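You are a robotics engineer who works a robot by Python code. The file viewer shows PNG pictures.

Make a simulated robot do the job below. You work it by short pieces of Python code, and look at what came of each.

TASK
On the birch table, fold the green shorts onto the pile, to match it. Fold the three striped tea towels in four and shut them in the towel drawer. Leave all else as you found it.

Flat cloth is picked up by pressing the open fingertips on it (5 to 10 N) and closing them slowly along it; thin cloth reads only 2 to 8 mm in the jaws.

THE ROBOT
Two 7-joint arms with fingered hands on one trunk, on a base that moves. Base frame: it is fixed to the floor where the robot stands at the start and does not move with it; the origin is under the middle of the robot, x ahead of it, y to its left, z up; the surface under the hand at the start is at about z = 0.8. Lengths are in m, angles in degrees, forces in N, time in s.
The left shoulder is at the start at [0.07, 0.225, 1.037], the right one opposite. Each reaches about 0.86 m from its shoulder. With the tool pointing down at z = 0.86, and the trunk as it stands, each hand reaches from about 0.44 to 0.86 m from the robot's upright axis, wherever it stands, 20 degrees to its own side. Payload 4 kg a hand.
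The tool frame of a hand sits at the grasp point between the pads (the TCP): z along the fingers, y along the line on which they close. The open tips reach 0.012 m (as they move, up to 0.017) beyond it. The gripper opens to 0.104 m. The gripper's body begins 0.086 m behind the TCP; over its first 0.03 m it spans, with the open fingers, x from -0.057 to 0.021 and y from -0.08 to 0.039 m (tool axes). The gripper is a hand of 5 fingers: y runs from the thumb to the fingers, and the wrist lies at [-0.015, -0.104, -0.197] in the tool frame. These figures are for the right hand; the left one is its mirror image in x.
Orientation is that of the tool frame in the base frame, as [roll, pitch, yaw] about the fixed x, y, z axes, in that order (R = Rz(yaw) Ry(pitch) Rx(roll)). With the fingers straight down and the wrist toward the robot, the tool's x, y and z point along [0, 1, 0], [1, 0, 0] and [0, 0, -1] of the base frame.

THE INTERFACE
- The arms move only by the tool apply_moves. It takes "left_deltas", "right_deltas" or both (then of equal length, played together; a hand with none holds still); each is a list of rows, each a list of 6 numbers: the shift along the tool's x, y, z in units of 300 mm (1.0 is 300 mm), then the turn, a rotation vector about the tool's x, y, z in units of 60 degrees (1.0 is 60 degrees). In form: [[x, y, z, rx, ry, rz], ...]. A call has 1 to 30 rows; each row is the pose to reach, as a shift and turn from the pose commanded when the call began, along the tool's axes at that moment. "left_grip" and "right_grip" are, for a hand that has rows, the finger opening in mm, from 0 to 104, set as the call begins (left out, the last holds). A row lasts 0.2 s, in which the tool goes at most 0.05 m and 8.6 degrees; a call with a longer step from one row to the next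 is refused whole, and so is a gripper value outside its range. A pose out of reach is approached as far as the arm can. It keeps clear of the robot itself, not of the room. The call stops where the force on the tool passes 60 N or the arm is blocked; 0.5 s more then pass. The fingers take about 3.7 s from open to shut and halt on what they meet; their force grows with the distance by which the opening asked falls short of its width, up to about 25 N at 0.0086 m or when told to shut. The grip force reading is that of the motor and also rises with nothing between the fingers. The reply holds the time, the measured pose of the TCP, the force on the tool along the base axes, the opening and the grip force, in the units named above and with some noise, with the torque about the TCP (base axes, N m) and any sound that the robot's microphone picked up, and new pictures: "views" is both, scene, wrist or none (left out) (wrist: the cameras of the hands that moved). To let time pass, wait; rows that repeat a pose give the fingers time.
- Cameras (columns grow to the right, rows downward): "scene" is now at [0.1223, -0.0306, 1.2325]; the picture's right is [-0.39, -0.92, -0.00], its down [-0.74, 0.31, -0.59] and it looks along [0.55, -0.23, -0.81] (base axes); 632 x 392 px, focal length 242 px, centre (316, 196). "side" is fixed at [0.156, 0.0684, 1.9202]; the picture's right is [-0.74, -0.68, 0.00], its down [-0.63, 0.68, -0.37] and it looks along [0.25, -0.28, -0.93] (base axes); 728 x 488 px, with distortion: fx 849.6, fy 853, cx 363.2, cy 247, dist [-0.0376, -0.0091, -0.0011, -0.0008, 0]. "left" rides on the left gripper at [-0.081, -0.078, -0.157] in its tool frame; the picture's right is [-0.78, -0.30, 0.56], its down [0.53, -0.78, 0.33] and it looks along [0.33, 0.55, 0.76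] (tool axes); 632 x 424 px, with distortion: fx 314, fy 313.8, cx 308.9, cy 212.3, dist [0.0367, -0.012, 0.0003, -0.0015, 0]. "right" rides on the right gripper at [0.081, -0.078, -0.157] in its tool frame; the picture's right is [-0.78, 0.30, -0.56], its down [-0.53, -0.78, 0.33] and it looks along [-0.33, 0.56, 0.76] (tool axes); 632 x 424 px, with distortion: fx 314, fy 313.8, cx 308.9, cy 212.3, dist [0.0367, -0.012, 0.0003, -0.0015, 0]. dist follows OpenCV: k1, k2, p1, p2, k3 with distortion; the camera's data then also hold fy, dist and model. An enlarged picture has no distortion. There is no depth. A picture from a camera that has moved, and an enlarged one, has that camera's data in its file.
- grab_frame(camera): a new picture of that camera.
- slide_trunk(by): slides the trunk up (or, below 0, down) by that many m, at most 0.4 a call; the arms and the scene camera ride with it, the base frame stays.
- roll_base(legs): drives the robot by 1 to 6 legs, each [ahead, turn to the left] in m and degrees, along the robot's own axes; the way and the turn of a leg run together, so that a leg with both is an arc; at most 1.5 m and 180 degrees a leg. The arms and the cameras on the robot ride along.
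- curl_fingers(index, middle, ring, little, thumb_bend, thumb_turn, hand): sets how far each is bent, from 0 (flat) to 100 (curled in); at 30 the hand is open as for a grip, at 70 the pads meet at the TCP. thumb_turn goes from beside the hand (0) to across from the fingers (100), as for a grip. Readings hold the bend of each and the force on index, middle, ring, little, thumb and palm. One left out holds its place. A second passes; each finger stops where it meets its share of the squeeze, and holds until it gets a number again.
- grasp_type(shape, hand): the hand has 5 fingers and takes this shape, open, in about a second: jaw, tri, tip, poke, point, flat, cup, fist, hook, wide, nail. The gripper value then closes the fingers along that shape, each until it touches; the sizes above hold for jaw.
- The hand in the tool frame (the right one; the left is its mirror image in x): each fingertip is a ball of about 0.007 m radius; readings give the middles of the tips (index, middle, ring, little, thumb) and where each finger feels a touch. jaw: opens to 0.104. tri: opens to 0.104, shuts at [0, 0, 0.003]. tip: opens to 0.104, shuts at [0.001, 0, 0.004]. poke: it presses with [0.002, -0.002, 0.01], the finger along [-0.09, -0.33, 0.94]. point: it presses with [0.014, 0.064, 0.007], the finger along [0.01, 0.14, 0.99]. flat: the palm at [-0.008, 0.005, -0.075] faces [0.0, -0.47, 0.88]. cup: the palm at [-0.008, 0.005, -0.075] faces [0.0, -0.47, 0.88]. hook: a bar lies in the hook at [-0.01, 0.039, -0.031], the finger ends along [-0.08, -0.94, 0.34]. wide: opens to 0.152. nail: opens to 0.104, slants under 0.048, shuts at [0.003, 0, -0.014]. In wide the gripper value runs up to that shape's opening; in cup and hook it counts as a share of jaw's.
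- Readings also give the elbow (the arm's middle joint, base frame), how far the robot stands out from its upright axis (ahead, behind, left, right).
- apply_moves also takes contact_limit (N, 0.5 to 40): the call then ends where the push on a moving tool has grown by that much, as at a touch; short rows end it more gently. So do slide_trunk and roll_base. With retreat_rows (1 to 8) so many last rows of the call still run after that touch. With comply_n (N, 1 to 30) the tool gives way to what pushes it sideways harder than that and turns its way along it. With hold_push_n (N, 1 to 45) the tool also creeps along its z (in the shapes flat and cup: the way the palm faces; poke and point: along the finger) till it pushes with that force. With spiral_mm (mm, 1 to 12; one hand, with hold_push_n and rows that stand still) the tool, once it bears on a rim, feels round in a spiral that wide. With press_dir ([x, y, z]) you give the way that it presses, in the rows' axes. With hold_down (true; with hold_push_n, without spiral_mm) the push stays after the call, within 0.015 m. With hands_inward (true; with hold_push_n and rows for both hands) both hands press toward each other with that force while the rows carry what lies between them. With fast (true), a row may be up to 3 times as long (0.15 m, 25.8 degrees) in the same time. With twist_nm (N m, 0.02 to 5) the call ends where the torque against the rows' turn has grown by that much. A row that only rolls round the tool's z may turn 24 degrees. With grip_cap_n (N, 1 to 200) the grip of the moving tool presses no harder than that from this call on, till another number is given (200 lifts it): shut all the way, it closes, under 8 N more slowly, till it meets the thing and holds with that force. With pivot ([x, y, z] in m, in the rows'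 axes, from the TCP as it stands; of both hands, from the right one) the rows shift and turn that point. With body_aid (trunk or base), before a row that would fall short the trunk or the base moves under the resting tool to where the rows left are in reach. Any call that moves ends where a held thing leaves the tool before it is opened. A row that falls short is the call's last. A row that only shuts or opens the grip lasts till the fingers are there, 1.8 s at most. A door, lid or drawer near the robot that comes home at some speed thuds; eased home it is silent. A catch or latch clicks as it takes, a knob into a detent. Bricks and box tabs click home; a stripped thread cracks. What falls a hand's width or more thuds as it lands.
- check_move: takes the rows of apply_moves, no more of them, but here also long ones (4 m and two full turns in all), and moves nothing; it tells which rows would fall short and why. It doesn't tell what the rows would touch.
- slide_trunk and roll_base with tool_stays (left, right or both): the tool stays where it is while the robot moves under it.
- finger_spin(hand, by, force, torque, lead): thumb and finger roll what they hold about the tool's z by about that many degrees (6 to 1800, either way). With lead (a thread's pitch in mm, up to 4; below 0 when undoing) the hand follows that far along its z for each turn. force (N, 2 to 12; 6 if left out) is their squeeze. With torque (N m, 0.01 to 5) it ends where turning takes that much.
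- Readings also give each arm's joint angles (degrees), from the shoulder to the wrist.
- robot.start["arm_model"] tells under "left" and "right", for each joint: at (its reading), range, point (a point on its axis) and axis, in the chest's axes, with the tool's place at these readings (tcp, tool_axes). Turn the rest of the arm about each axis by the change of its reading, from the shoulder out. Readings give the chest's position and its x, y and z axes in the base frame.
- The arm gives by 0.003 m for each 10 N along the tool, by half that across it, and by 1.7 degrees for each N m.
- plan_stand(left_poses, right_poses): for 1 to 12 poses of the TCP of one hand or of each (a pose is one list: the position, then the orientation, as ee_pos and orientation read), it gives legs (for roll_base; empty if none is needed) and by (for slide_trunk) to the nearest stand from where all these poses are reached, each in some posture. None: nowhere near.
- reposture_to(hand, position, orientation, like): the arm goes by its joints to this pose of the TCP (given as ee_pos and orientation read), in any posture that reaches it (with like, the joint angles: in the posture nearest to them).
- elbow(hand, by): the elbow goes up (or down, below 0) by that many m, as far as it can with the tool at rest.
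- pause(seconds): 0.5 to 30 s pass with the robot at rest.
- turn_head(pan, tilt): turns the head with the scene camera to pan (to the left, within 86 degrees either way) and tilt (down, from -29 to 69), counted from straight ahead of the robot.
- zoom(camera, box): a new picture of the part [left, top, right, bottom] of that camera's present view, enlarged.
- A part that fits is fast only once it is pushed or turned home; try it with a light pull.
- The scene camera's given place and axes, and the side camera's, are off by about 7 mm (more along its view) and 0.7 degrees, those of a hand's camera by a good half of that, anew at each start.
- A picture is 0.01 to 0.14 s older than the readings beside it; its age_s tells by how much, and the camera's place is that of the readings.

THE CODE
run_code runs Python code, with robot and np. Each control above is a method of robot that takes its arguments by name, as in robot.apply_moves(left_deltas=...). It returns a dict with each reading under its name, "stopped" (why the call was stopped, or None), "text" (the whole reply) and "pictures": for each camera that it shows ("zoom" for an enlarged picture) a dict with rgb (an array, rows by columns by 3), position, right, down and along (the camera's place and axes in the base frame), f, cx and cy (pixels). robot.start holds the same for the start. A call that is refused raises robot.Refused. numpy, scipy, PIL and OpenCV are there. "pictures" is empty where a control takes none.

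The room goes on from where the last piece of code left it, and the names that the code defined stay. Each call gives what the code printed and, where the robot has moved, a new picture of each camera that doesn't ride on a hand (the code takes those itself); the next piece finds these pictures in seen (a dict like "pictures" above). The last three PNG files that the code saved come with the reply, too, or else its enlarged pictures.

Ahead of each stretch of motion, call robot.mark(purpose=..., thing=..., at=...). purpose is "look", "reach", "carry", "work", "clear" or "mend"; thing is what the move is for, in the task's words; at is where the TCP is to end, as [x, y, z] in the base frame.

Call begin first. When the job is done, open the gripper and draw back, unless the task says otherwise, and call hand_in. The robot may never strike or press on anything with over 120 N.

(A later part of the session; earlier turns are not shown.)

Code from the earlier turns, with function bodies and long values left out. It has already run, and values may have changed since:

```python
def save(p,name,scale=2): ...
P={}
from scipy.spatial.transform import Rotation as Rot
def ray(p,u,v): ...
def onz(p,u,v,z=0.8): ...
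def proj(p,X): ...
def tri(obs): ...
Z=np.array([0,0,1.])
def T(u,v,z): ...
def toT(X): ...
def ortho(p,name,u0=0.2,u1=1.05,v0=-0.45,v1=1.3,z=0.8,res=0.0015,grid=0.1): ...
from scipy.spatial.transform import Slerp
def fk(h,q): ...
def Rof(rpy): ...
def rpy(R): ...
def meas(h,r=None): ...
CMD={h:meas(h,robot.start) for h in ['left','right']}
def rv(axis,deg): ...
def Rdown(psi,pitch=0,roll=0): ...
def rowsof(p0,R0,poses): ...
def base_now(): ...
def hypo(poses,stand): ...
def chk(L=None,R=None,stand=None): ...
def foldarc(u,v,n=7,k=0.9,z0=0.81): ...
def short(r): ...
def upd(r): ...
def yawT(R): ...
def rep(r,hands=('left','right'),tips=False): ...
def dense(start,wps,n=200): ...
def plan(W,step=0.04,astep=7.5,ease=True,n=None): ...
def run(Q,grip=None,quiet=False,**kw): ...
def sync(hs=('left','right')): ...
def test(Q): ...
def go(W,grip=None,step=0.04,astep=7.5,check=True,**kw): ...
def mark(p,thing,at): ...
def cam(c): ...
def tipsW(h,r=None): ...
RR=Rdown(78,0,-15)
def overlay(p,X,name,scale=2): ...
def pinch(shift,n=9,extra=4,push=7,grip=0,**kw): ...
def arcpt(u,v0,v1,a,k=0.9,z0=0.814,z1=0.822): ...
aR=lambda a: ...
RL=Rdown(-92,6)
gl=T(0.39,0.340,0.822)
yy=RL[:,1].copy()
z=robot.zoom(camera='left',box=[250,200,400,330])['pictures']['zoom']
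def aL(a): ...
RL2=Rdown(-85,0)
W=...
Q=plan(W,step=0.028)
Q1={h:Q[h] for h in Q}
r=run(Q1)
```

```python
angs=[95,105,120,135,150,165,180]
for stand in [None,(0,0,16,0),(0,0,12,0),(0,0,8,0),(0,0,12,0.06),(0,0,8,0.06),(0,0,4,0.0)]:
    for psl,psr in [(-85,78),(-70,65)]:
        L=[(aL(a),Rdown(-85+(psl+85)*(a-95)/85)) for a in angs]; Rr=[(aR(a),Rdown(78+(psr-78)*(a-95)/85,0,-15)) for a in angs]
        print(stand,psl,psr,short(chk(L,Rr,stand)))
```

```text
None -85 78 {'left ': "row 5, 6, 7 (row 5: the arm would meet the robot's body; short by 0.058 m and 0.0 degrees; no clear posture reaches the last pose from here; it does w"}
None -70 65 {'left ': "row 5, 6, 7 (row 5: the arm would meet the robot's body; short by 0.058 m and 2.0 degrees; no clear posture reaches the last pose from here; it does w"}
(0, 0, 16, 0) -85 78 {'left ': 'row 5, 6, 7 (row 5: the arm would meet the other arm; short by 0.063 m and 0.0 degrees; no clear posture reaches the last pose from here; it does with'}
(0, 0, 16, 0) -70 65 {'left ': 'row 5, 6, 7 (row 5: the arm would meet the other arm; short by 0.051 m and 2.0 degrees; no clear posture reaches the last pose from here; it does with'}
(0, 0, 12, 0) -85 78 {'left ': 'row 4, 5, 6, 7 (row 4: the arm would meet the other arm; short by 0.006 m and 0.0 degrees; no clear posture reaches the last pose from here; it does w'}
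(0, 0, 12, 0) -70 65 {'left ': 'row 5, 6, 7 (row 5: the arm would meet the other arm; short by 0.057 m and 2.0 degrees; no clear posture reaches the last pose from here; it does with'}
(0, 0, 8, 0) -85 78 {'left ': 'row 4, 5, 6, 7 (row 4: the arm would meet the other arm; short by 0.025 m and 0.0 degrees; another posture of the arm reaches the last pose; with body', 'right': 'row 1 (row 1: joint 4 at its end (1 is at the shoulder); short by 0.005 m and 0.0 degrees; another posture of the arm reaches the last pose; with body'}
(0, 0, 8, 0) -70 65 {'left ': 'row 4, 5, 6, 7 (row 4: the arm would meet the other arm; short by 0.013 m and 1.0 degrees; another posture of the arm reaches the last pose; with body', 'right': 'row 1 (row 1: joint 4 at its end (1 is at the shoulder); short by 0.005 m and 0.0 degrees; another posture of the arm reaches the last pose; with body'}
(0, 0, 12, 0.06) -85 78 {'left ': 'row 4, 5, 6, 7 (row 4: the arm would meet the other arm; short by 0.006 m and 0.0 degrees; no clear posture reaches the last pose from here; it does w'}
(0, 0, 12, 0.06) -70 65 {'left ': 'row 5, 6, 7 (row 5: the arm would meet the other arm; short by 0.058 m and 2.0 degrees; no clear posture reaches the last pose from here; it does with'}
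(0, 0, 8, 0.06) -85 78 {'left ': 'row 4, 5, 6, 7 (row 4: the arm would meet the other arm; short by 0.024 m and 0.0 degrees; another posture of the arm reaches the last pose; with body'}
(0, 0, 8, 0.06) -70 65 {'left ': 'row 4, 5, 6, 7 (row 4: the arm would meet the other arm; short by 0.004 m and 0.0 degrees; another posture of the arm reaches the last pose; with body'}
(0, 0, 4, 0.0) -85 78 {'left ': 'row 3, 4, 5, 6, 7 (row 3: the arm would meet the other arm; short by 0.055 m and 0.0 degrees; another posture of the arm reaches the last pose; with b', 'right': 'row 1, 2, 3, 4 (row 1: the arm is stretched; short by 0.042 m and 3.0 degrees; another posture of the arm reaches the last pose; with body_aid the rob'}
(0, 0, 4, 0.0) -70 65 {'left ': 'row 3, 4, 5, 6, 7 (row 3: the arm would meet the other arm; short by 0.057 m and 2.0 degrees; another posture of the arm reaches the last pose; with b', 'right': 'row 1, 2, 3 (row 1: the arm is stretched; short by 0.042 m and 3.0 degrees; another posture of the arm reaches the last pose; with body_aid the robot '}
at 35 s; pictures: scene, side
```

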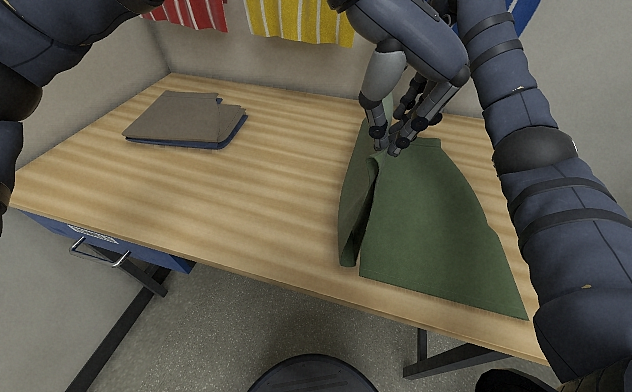

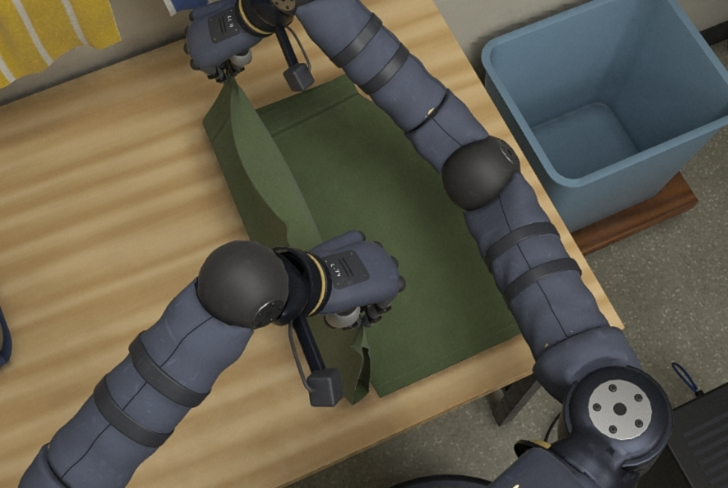

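```python
def blend(R0,R1,s): return Slerp([0,1],Rot.from_matrix([R0,R1]))(np.clip(s,0,1)).as_matrix()
angs=[95,95,105,120,135,150,165,180]
L=[(aL(a),RL2) for a in angs]; Rr=[(aR(a),RR) for a in angs]
print(chk(L,Rr)['left hand would fall short'])
for stand in [None,(0,0,23,0.15),(0,0,12,0),(0,0,12,0.12),(0,0,12,0.2),(0,0,5,0.1)]:
    for (psl,pl),(psr,pr,rr) in [((-80,0),(78,25,-30)),((-70,12),(60,20,-35)),((-60,0),(90,0,-40))]:
        L=[(aL(a),blend(RL2,Rdown(psl,pl),(a-95)/50)) for a in angs]; Rr=[(aR(a),blend(RR,Rdown(psr,pr,rr),(a-85)/45)) for a in angs]
        print(stand,psl,pl,psr,pr,rr,{k:v[:95] for k,v in short(chk(L,Rr,stand)).items()})
```

```text
row 6, 7, 8 (row 6: the arm would meet the robot's body; short by 0.058 m and 0.0 degrees; no clear posture reaches the last pose from here; it does with the tool turned by [-29.0, 9.0, 0.0] degrees about the base axes; with body_aid the robot looks for a place from which the rows are in reach)
None -80 0 78 25 -30 {'left ': "row 6, 7, 8 (row 6: the arm would meet the robot's body; short by 0.058 m and 0.0 degrees; no c"}
None -70 12 60 20 -35 {'left ': "row 7, 8 (row 7: the arm would meet the robot's body; short by 0.055 m and 0.0 degrees; no clea"}
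None -60 0 90 0 -40 {'left ': "row 6, 7, 8 (row 6: the arm would meet the robot's body; short by 0.058 m and 4.0 degrees; no c"}
(0, 0, 23, 0.15) -80 0 78 25 -30 {'left ': "row 6, 7, 8 (row 6: the arm would meet the robot's body; short by 0.044 m and 0.0 degrees; no c"}
(0, 0, 23, 0.15) -70 12 60 20 -35 {'left ': "row 7, 8 (row 7: the arm would meet the robot's body; short by 0.05 m and 0.0 degrees; no clear"}
(0, 0, 23, 0.15) -60 0 90 0 -40 {'left ': "row 6, 7, 8 (row 6: the arm would meet the robot's body; short by 0.047 m and 3.0 degrees; no c"}
(0, 0, 12, 0) -80 0 78 25 -30 {'left ': "row 8 (row 8: the arm would meet the robot's body; short by 0.05 m and 0.0 degrees; another pos"}
(0, 0, 12, 0) -70 12 60 20 -35 {}
(0, 0, 12, 0) -60 0 90 0 -40 {'left ': "row 7, 8 (row 7: the arm would meet the robot's body; short by 0.016 m and 0.0 degrees; no clea"}
(0, 0, 12, 0.12) -80 0 78 25 -30 {'left ': 'row 7, 8 (row 7: the arm would meet the other arm; short by 0.053 m and 0.0 degrees; the last p'}
(0, 0, 12, 0.12) -70 12 60 20 -35 {}
(0, 0, 12, 0.12) -60 0 90 0 -40 {'left ': 'row 7, 8 (row 7: the arm would meet the other arm; short by 0.043 m and 0.0 degrees; no clear p'}
(0, 0, 12, 0.2) -80 0 78 25 -30 {'left ': 'row 6, 7 (row 6: the arm would meet the other arm; short by 0.026 m and 0.0 degrees; the last p'}
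(0, 0, 12, 0.2) -70 12 60 20 -35 {}
(0, 0, 12, 0.2) -60 0 90 0 -40 {'left ': "row 7, 8 (row 7: the arm would meet the robot's body; short by 0.011 m and 0.0 degrees; no clea"}
(0, 0, 5, 0.1) -80 0 78 25 -30 {'left ': 'row 7, 8 (row 7: the arm would meet the other arm; short by 0.068 m and 0.0 degrees; another po'}
(0, 0, 5, 0.1) -70 12 60 20 -35 {}
(0, 0, 5, 0.1) -60 0 90 0 -40 {'left ': 'row 7, 8 (row 7: the arm would meet the other arm; short by 0.067 m and 0.0 degrees; another po'}
at 35 s; pictures: scene, side
```

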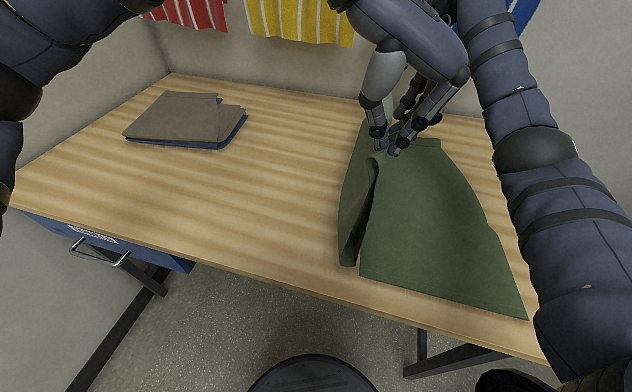

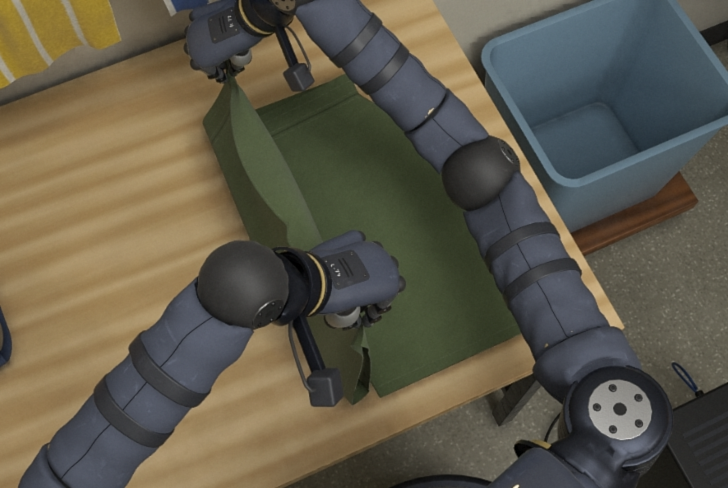

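```python
mark('work','the green shorts',CMD['left'][0])
r=upd(robot.roll_base(legs=[[0,-12]],tool_stays='both')); rep(r); print(r['robot x, y, heading']); sync()
angs=[110,125,140,155,168,180]
for (psl,pl),(psr,pr,rr) in [((-80,8),(78,25,-25)),((-75,8),(70,25,-25)),((-75,10),(70,20,-30)),((-70,12),(60,20,-35)),((-80,14),(78,25,-25))]:
    W={'left':[(aL(a),blend(RL2,Rdown(psl,pl),(a-95)/60)) for a in angs],'right':[(aR(a),blend(RR,Rdown(psr,pr,rr),(a-95)/55)) for a in angs]}
    Q=plan(W,step=0.028); print(psl,pl,psr,pr,rr,len(Q['left']),{k:v[:110] for k,v in test(Q).items()})
```

```text
t 37.4 stopped: None
  left T [0.3585 0.0075 1.0765] err mm [0.5 0.1 0.5] ang 0.4 F [ 0.9  0.5 -1.3] gap 0.0 gf 24.8 [0.1, 0.1, 0.1, 0.0, 0.0, 0.1] q [109.6, 21.1, -68.6, 102.9, 119.7, -75.1, -5.5] elb [0.3  0.39 1.15]
  right T [0.7741 0.02   0.9652] err mm [0.6 0.8 0.4] ang 0.5 F [ 0.4 -0.3 -1.4] gap 0.0 gf 11.0 [0.0, 0.0, 0.1, 0.0, 0.0, 0.0] q [91.2, 6.3, -37.8, 26.6, 63.9, -79.7, -58.6] elb [ 0.44 -0.17  1.06]
[0.0006, 0.003, -12.1]
-80 8 78 25 -25 16 {'left ': 'row 13, 14, 15, 16 (row 13: the arm would meet the other arm; short by 0.022 m and 0.0 degrees; the last pose '}
-75 8 70 25 -25 16 {'left ': 'row 14, 15, 16 (row 14: the arm would meet the other arm; short by 0.019 m and 0.0 degrees; the last pose is i'}
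-75 10 70 20 -30 16 {'left ': 'row 15, 16 (row 15: the arm would meet the other arm; short by 0.022 m and 0.0 degrees; the last pose is in re'}
-70 12 60 20 -35 16 {}
-80 14 78 25 -25 16 {'left ': 'row 13, 14, 15, 16 (row 13: the arm would meet the other arm; short by 0.019 m and 0.0 degrees; another postur'}
at 38 s; pictures: scene, side
```

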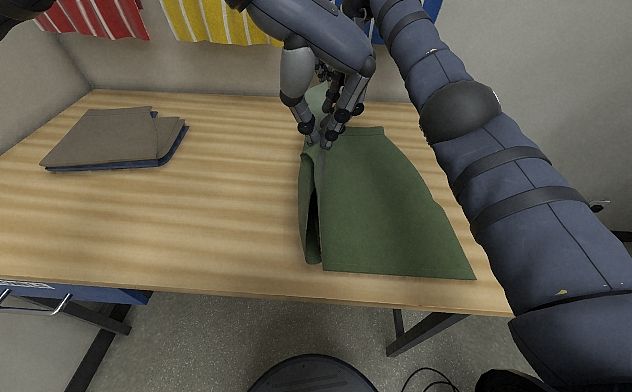

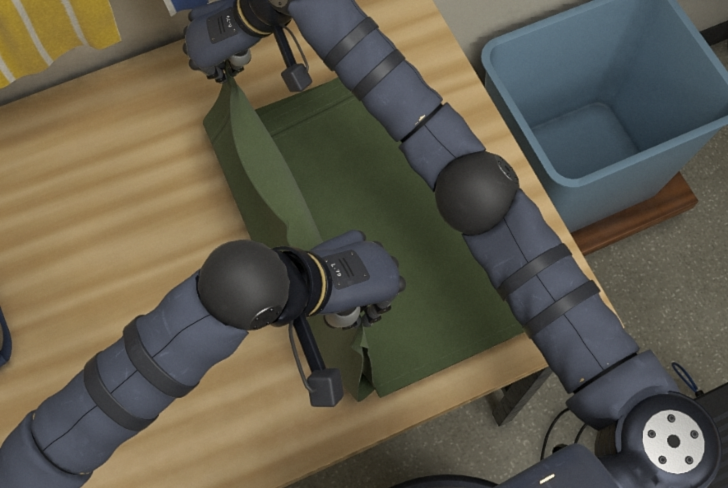

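```python
RLe=Rdown(-70,12); RRe=Rdown(60,20,-35)
angs=[110,125,140,155,166]
W={'left':[(aL(a),blend(RL2,RLe,(a-95)/60)) for a in angs],'right':[(aR(a),blend(RR,RRe,(a-95)/55)) for a in angs]}
mark('work','the green shorts',aL(180))
r=go(W,step=0.028)
for c in ['left','right']: P[c]=cam(c); save(P[c],c+'.png')
```

```text
t 41.6 stopped: None
  left T [ 0.3592 -0.2462  0.8835] err mm [ 1.2  0.2 -0.5] ang 0.3 F [ 0.7 -0.   0. ] gap 0.0 gf 25.3 [0.0, 0.1, 0.0, 0.0, 0.0, 0.1] q [97.3, -13.0, -92.0, 97.4, 65.1, -45.0, 43.3] elb [0.35 0.2  1.08]
  right T [ 0.7737 -0.1253  0.8567] err mm [ 0.2 -0.2 -0.3] ang 0.4 F [-2.2 -0.3  0.5] gap 0.0 gf 11.1 [0.0, 0.0, 0.0, 0.0, 0.1, 0.1] q [47.4, 36.0, -28.1, 84.8, 47.8, -48.2, -33.9] elb [ 0.36 -0.35  0.87]
  * left joints allow a turn about the tool's z of : [60.0, -30.0]
  * right joints allow a turn about the tool's z of : [110.0, -30.0]
at 42 s; pictures: scene, side, left.png, right.png
```

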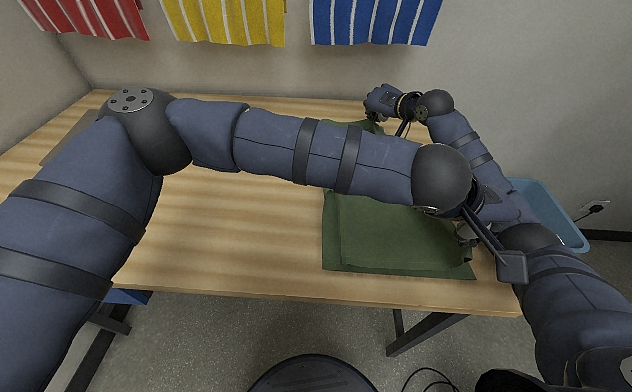

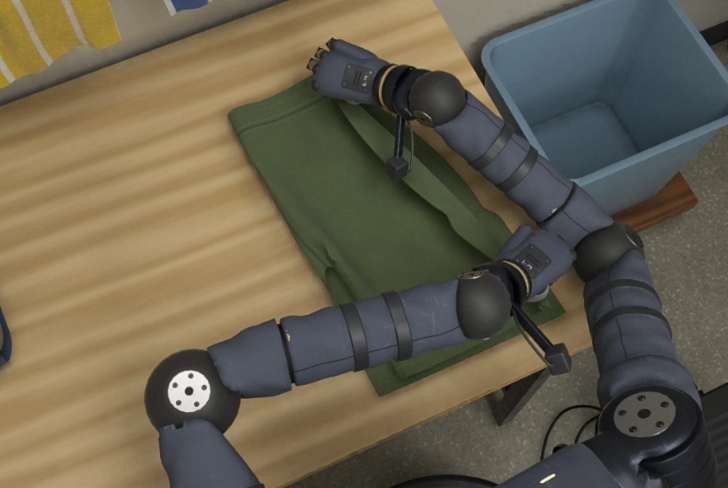

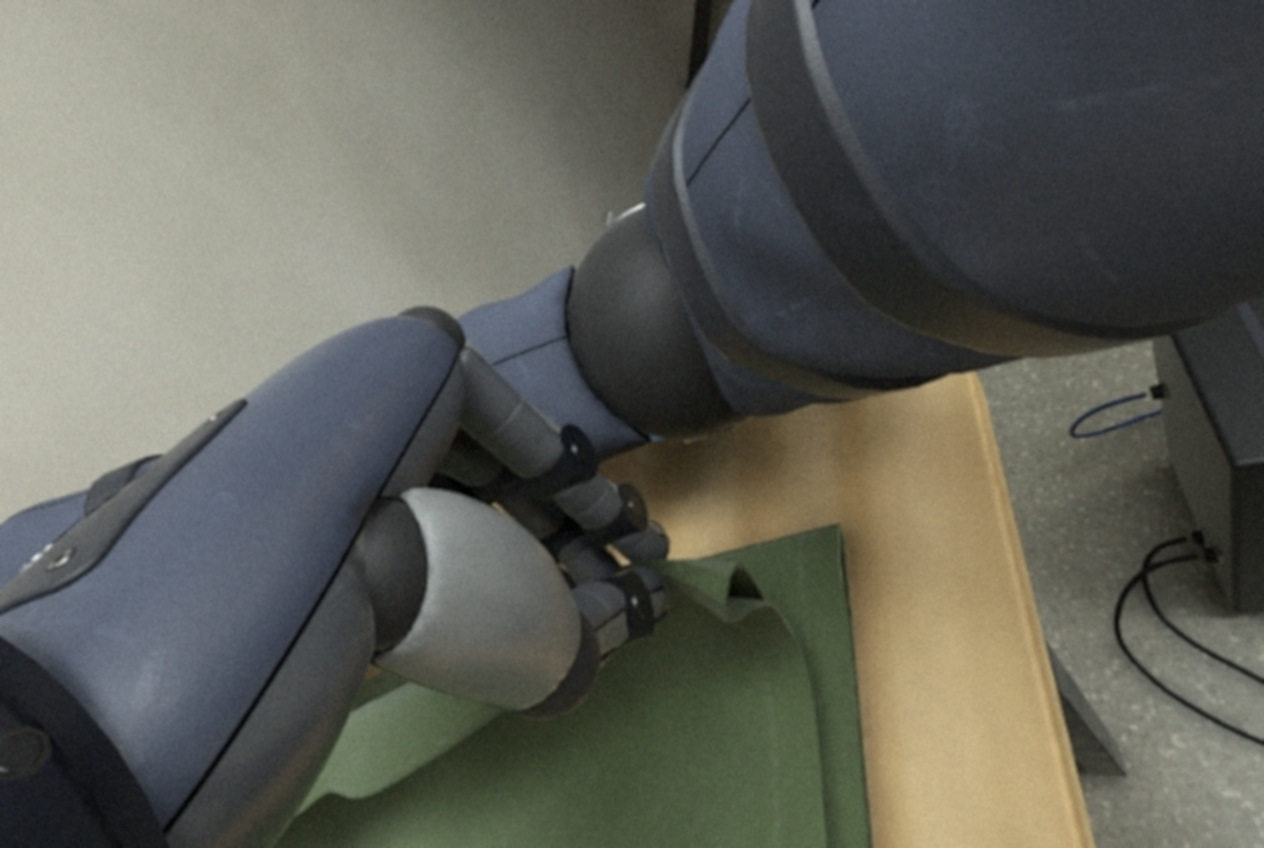

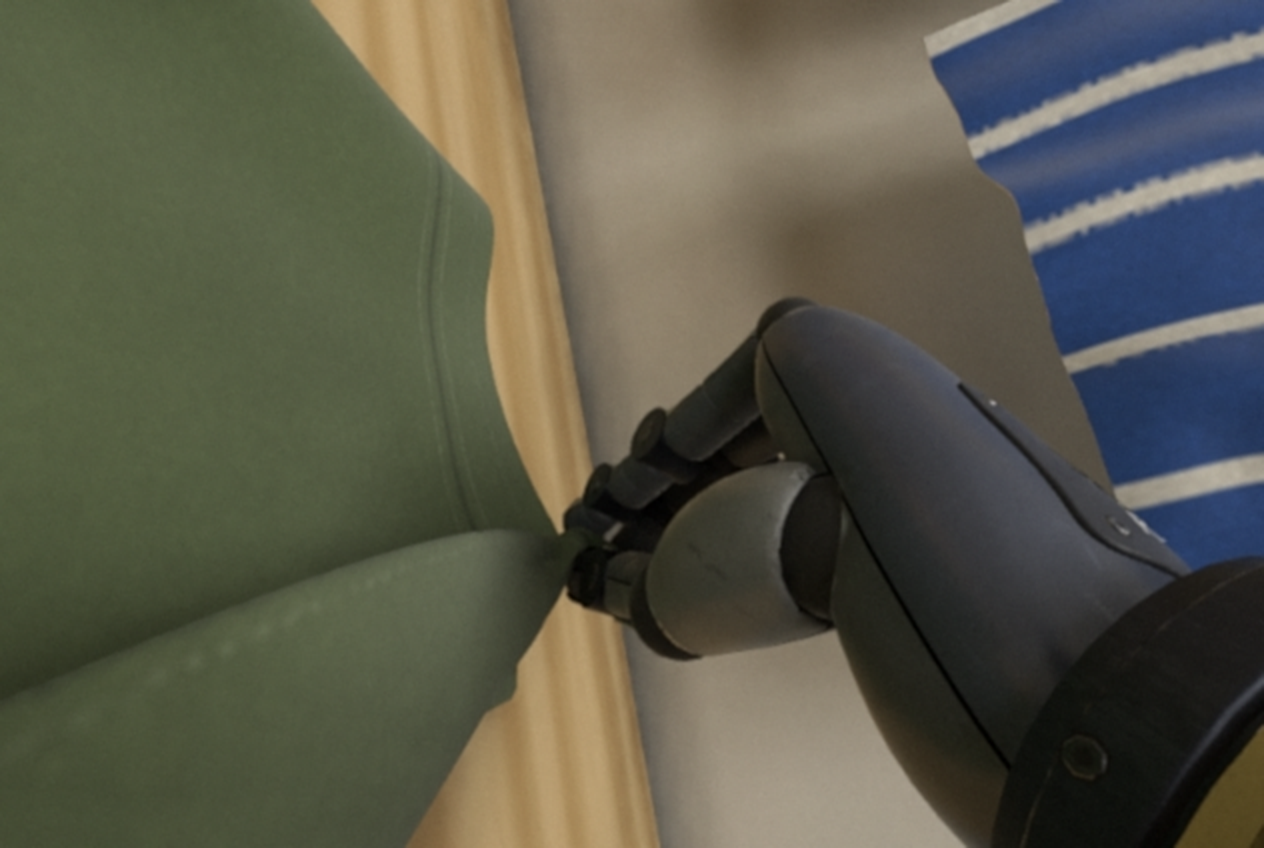

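```python
z=robot.zoom(camera='side',box=[200,30,640,420])['pictures']['zoom']; P['zs']=z
ortho(z,'a.png',u0=0.25,u1=0.9,v0=-0.38,v1=0.2,z=0.81,res=0.0007,grid=0.05)
z=robot.zoom(camera='left',box=[120,230,460,424])['pictures']['zoom']; save(z,'b.png',2)
```

```text
at 42 s; pictures: a.png, b.png
```

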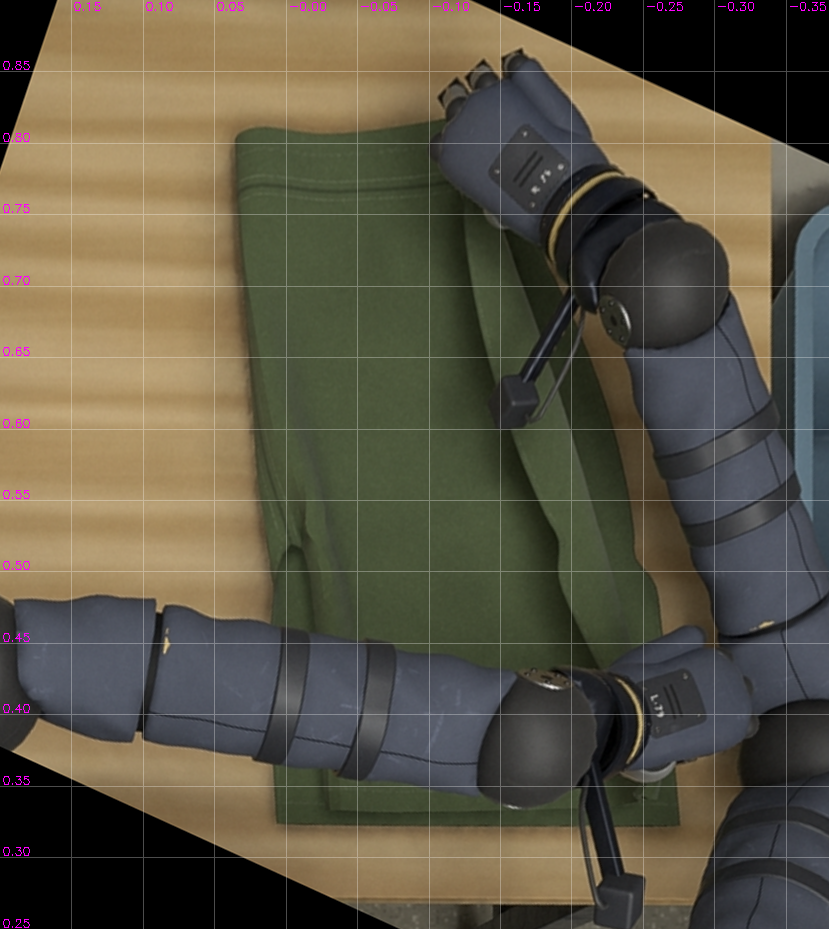

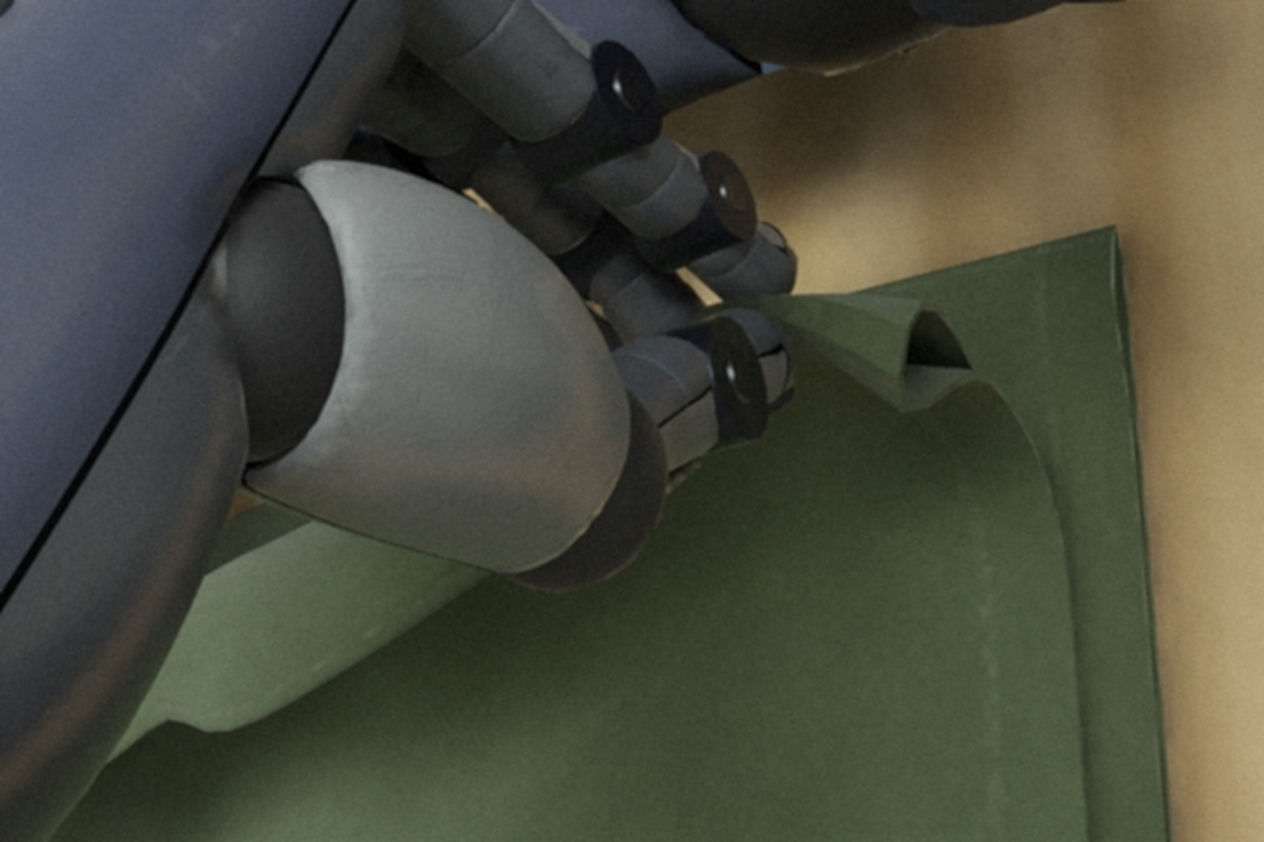

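```python
pl=T(0.352,-0.232,0.848); pr=T(0.770,-0.122,0.850)
r=go({'left':[(pl,RLe)],'right':[(pr,RRe)]},step=0.015,quiet=True)
mark('clear','the green shorts',pl+0.06*Z)
Q={'left':[(pl,RLe)]*5+[(pl+d*Z,RLe) for d in (0.008,0.022,0.04,0.055,0.06)],'right':[(pr,RRe)]*5+[(pr+d*Z,RRe) for d in (0.008,0.022,0.04,0.055,0.06)]}
print(test(Q))
r=run(Q,{'left':45,'right':45})
for c in ['left','right']: P[c]=cam(c); save(P[c],c+'.png')
```

```text
{}
t 46.2 stopped: None
  left T [ 0.3526 -0.2321  0.9077] err mm [ 0.6 -0.1 -0.3] ang 0.2 F [ 1.   0.3 -0.6] gap 0.0445 gf 0.0 [0.0, 0.0, 0.1, 0.0, 0.0, 0.1] q [94.7, -10.7, -87.1, 100.8, 64.7, -50.7, 41.4] elb [0.36 0.22 1.07]
  right T [ 0.7704 -0.122   0.9093] err mm [ 0.4 -0.  -0.7] ang 0.3 F [-0.9 -0.3 -0.8] gap 0.0438 gf 0.0 [0.1, 0.0, 0.0, 0.0, 0.0, 0.1] q [51.9, 36.2, -27.9, 86.6, 48.1, -53.8, -31.8] elb [ 0.37 -0.35  0.89]
  * left joints allow a turn about the tool's z of : [30.0, -40.0]
  * right joints allow a turn about the tool's z of : [160.0, -20.0]
at 46 s; pictures: scene, side, left.png, right.png
```

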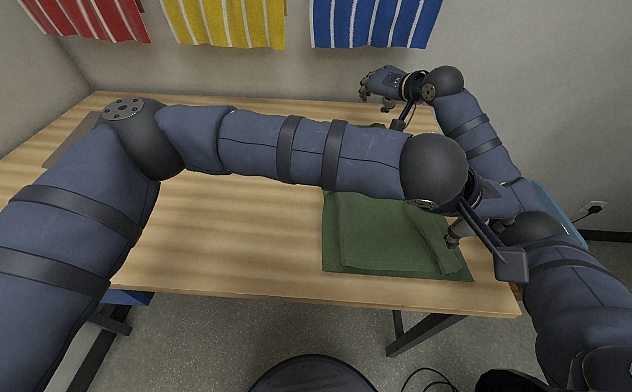

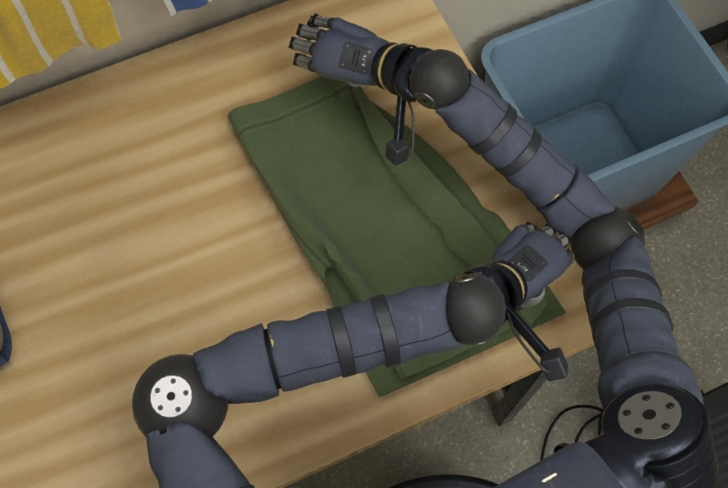

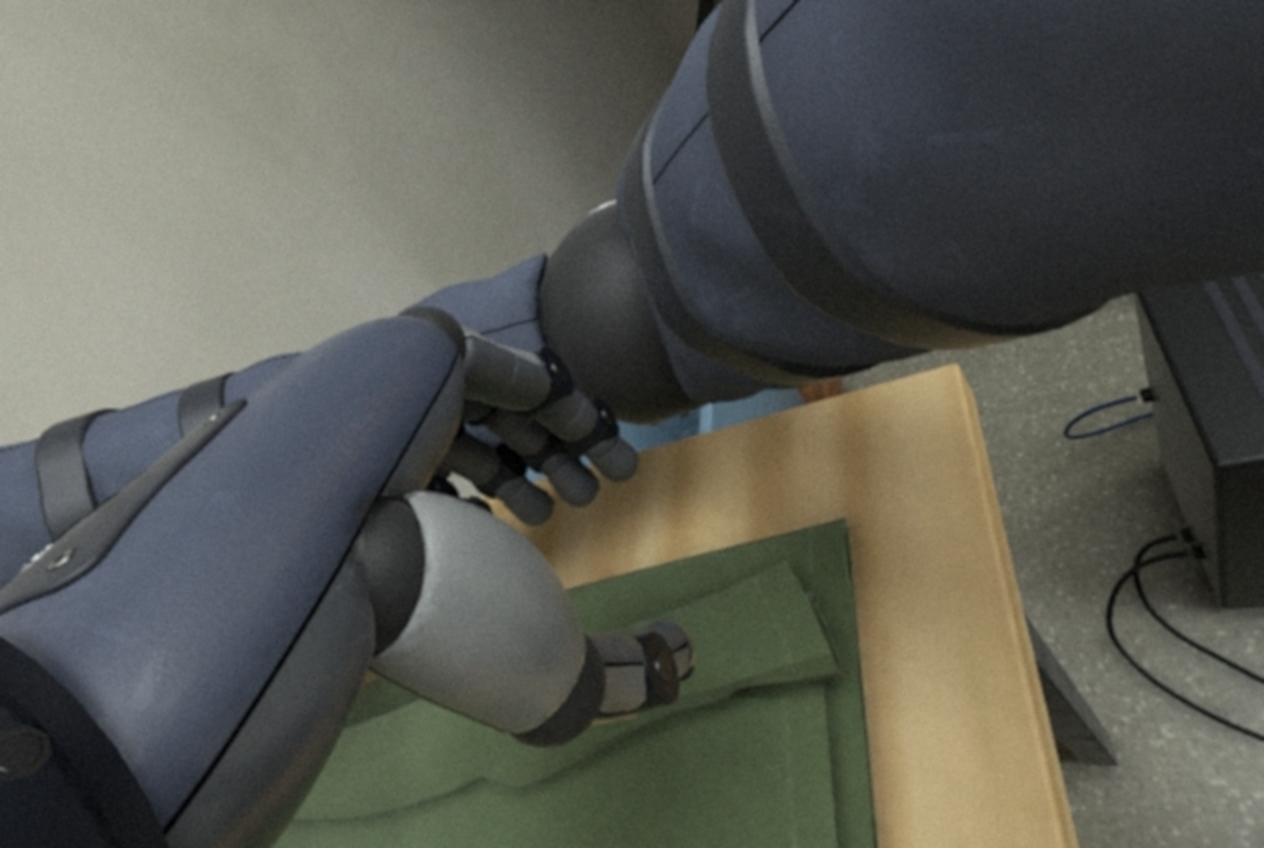

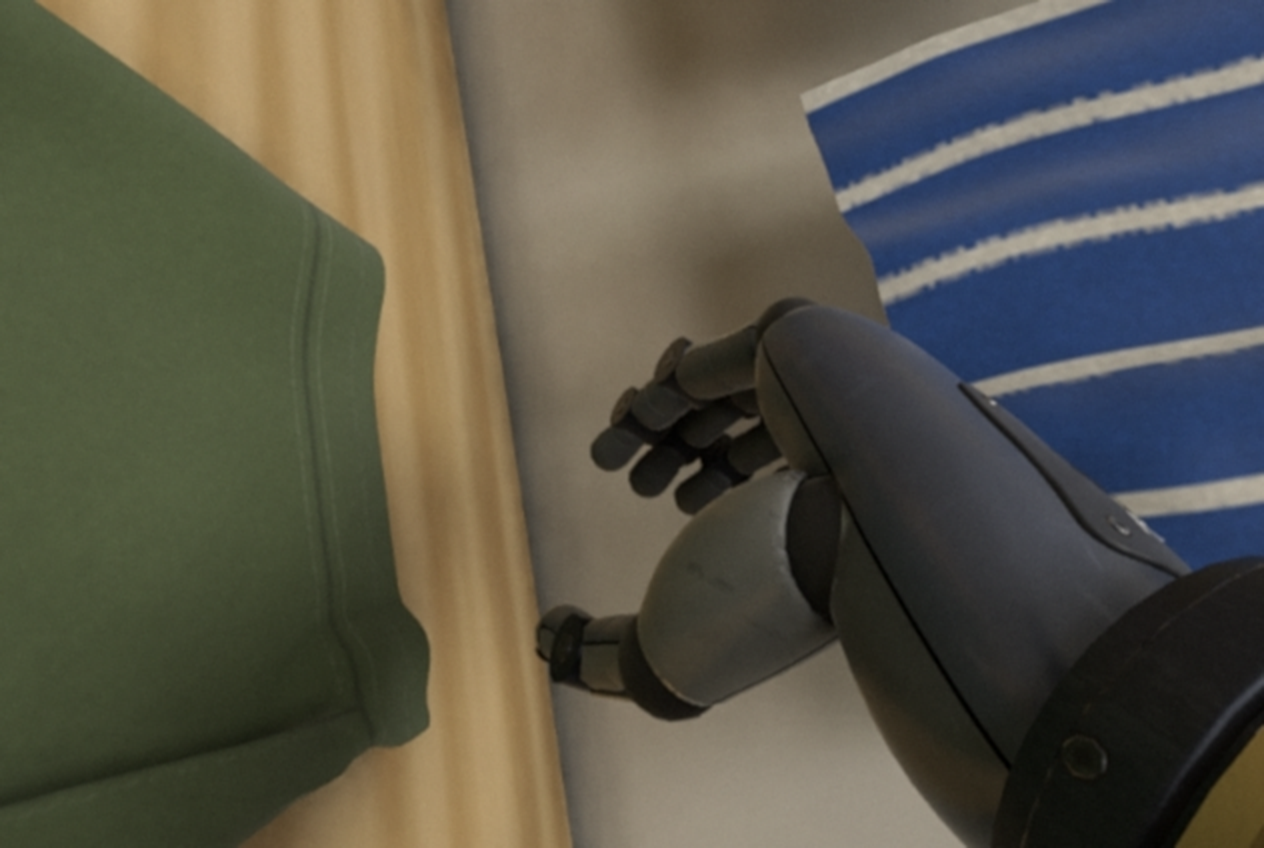

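```python
RL=Rdown(-70,6); RR=Rdown(70,6)
W={'left':[(T(0.42,-0.08,0.93),Rdown(-70,8)),(T(0.55,0.07,0.90),RL)],'right':[(T(0.72,-0.17,0.93),Rdown(62,14,-22)),(T(0.55,-0.2,0.91),Rdown(70,0,0))]}
mark('reach','the green shorts',T(0.55,0.07,0.90))
r=go(W)
for c in ['left','right']: P[c]=cam(c); save(P[c],c+'.png')
z=robot.zoom(camera='side',box=[200,30,640,420])['pictures']['zoom']; P['zs']=z
ortho(z,'a.png',u0=0.25,u1=0.9,v0=-0.38,v1=0.2,z=0.81,res=0.0007,grid=0.05)
```

```text
t 48.8 stopped: None
  left T [0.5502 0.0705 0.9001] err mm [0.2 0.5 0.1] ang 0.1 F [-0.9  0.7  0.6] gap 0.0445 gf 0.1 [0.0, 0.0, 0.0, 0.1, 0.1, 0.0] q [87.4, 24.6, -78.7, 85.0, 103.2, -59.9, -24.2] elb [0.31 0.41 1.03]
  right T [ 0.5503 -0.2     0.9095] err mm [ 0.3 -0.  -0.5] ang 0.3 F [ 0.3  0.  -0.6] gap 0.0438 gf 0.0 [0.0, 0.0, 0.0, 0.0, 0.0, 0.0] q [48.1, 56.0, -19.5, 102.6, 90.6, -93.1, -25.7] elb [ 0.31 -0.44  0.93]
  * left joints allow a turn about the tool's z of : [90.0, -200.0]
  * right joints allow a turn about the tool's z of : [190.0, -140.0]
at 49 s; pictures: scene, side, left.png, right.png, a.png
```

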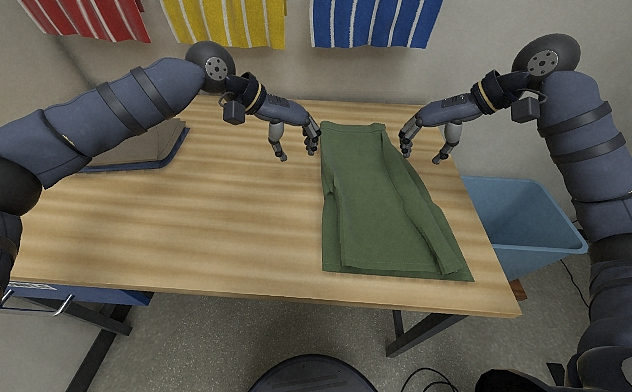

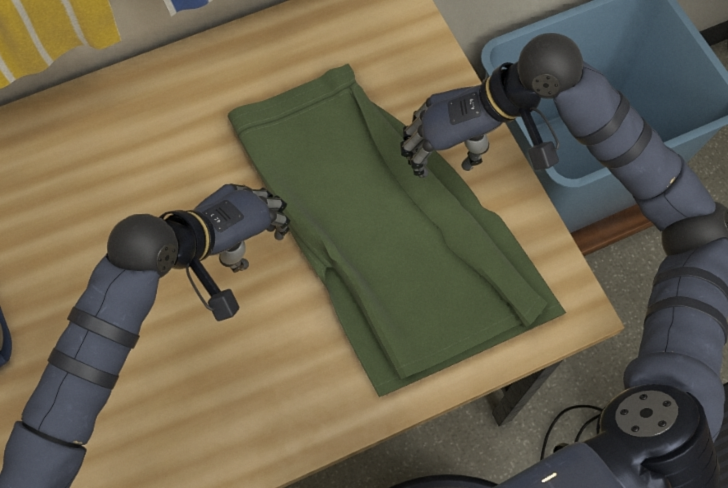

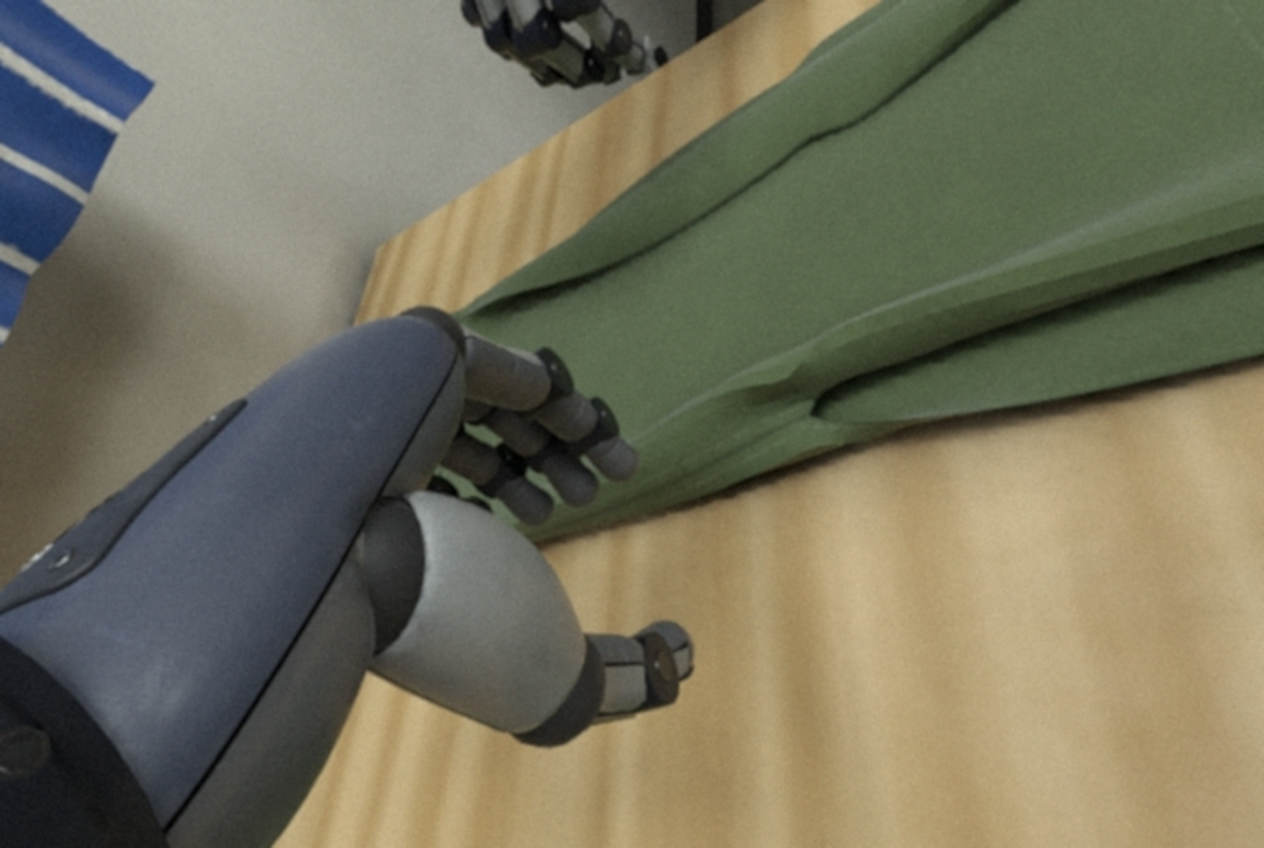

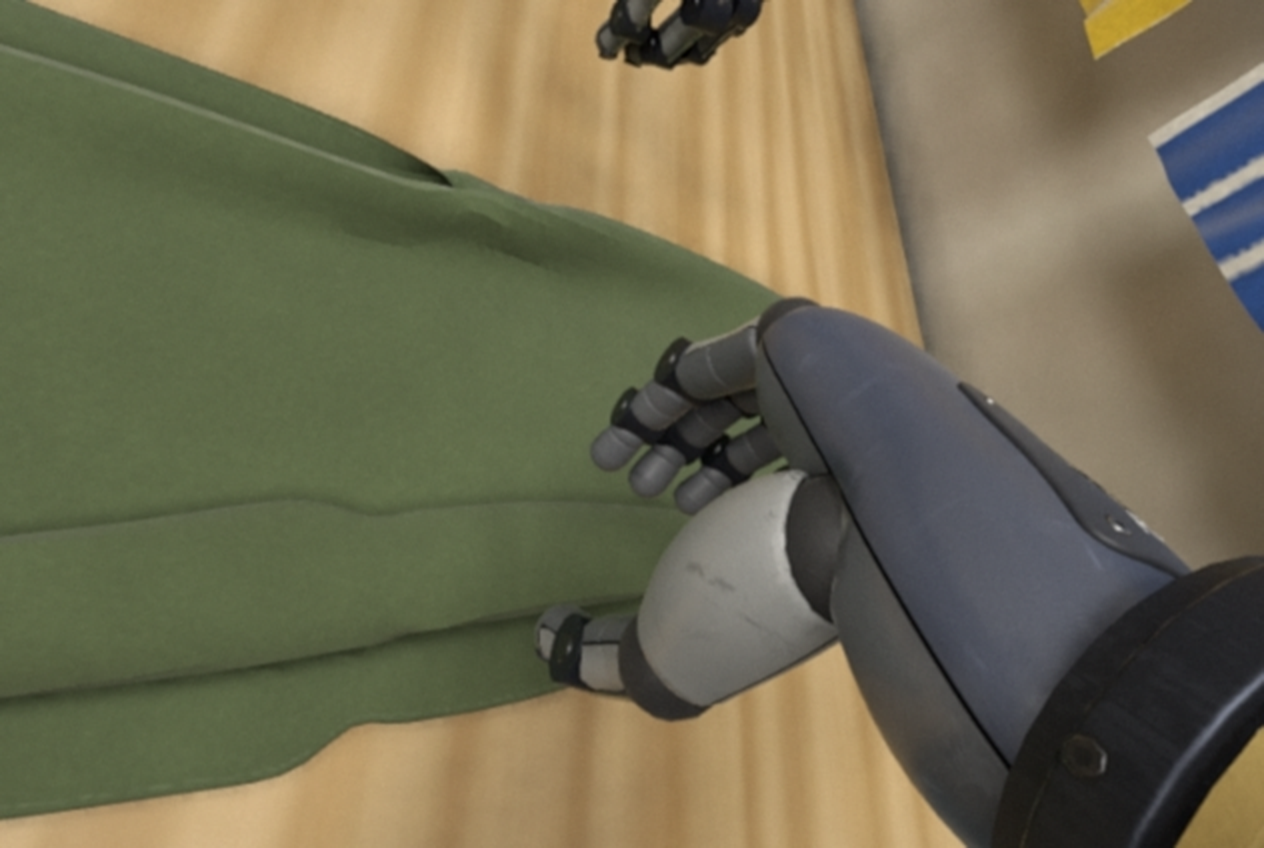

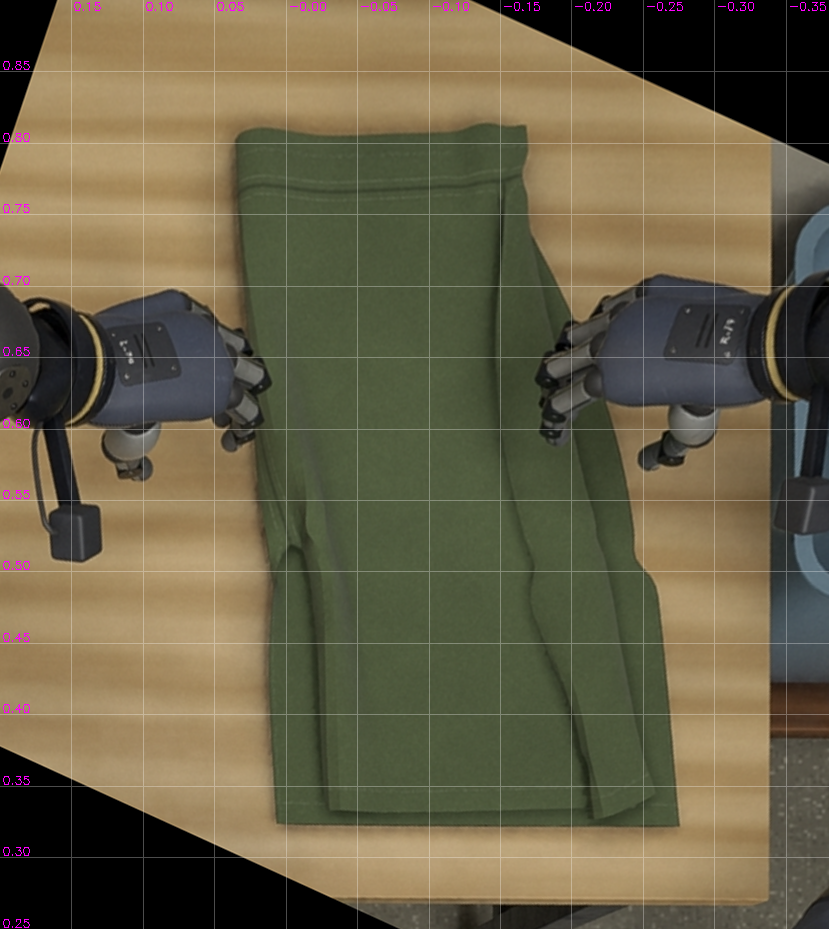

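```python
P['l5']=P['left'];P['r5']=P['right'];P['s5']=seen['scene'];P['side5']=seen['side']
for k,o in {'lipnotch':[(P['r5'],189,258),(P['l5'],420,65)],'botnotch':[(P['r5'],177,362),(P['side5'],484,207)],'crotch':[(P['r5'],224,92),(P['l5'],407,205)]}.items():
    X,e=tri(o); print(k,toT(X),np.round(e,4))
zl,zp,r4=P['zl0'],P['zp'],P['r4']
for k,o in {'waistR':[(zl,623/2,80/2),(zp,874/2,174/2),(r4,741/2,22/2)],'waistL':[(zl,312/2,326/2),(zp,383/2,140/2)],'hem1':[(zl,827/2,54/2),(zp,1083/2,285/2),(r4,666/2,81/2)],'hem2':[(zl,878/2,54/2),(zp,1127/2,314/2),(r4,644/2,97/2)],'hemblue':[(zl,937/2,102/2),(zp,1150/2,375/2),(r4,603/2,112/2)],'bandR':[(zl,622/2,145/2),(zp,850/2,222/2)],'bandL':[(zl,300/2,395/2),(zp,335/2,192/2)]}.items():
    X,e=tri(o); print(k,toT(X),np.round(e,4))
z=robot.zoom(camera='right',box=[0,200,340,424])['pictures']['zoom']; save(z,'b.png',2)
z=robot.zoom(camera='left',box=[250,0,632,260])['pictures']['zoom']; save(z,'a.png',2)
```

```text
lipnotch [ 0.4952 -0.1774  0.8071] [0.0093 0.0093]
botnotch [ 0.5136 -0.2521  0.7931] [0.0012 0.0012]
crotch [ 0.5118 -0.0054  0.8163] [0.0022 0.0022]
waistR [0.833  0.5761 0.8216] [0.0055 0.0077 0.0039]
waistL [0.827  0.7964 0.8082] [0.0059 0.0059]
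hem1 [0.7864 0.4682 0.8168] [0.0059 0.007  0.0024]
hem2 [0.777  0.4473 0.8137] [0.0059 0.0068 0.0023]
hemblue [0.7672 0.4378 0.7966] [0.006  0.0066 0.0025]
bandR [0.8137 0.5809 0.8102] [0.0058 0.0058]
bandL [0.789  0.7907 0.807 ] [0.0062 0.0062]
at 49 s; pictures: b.png, a.png
```

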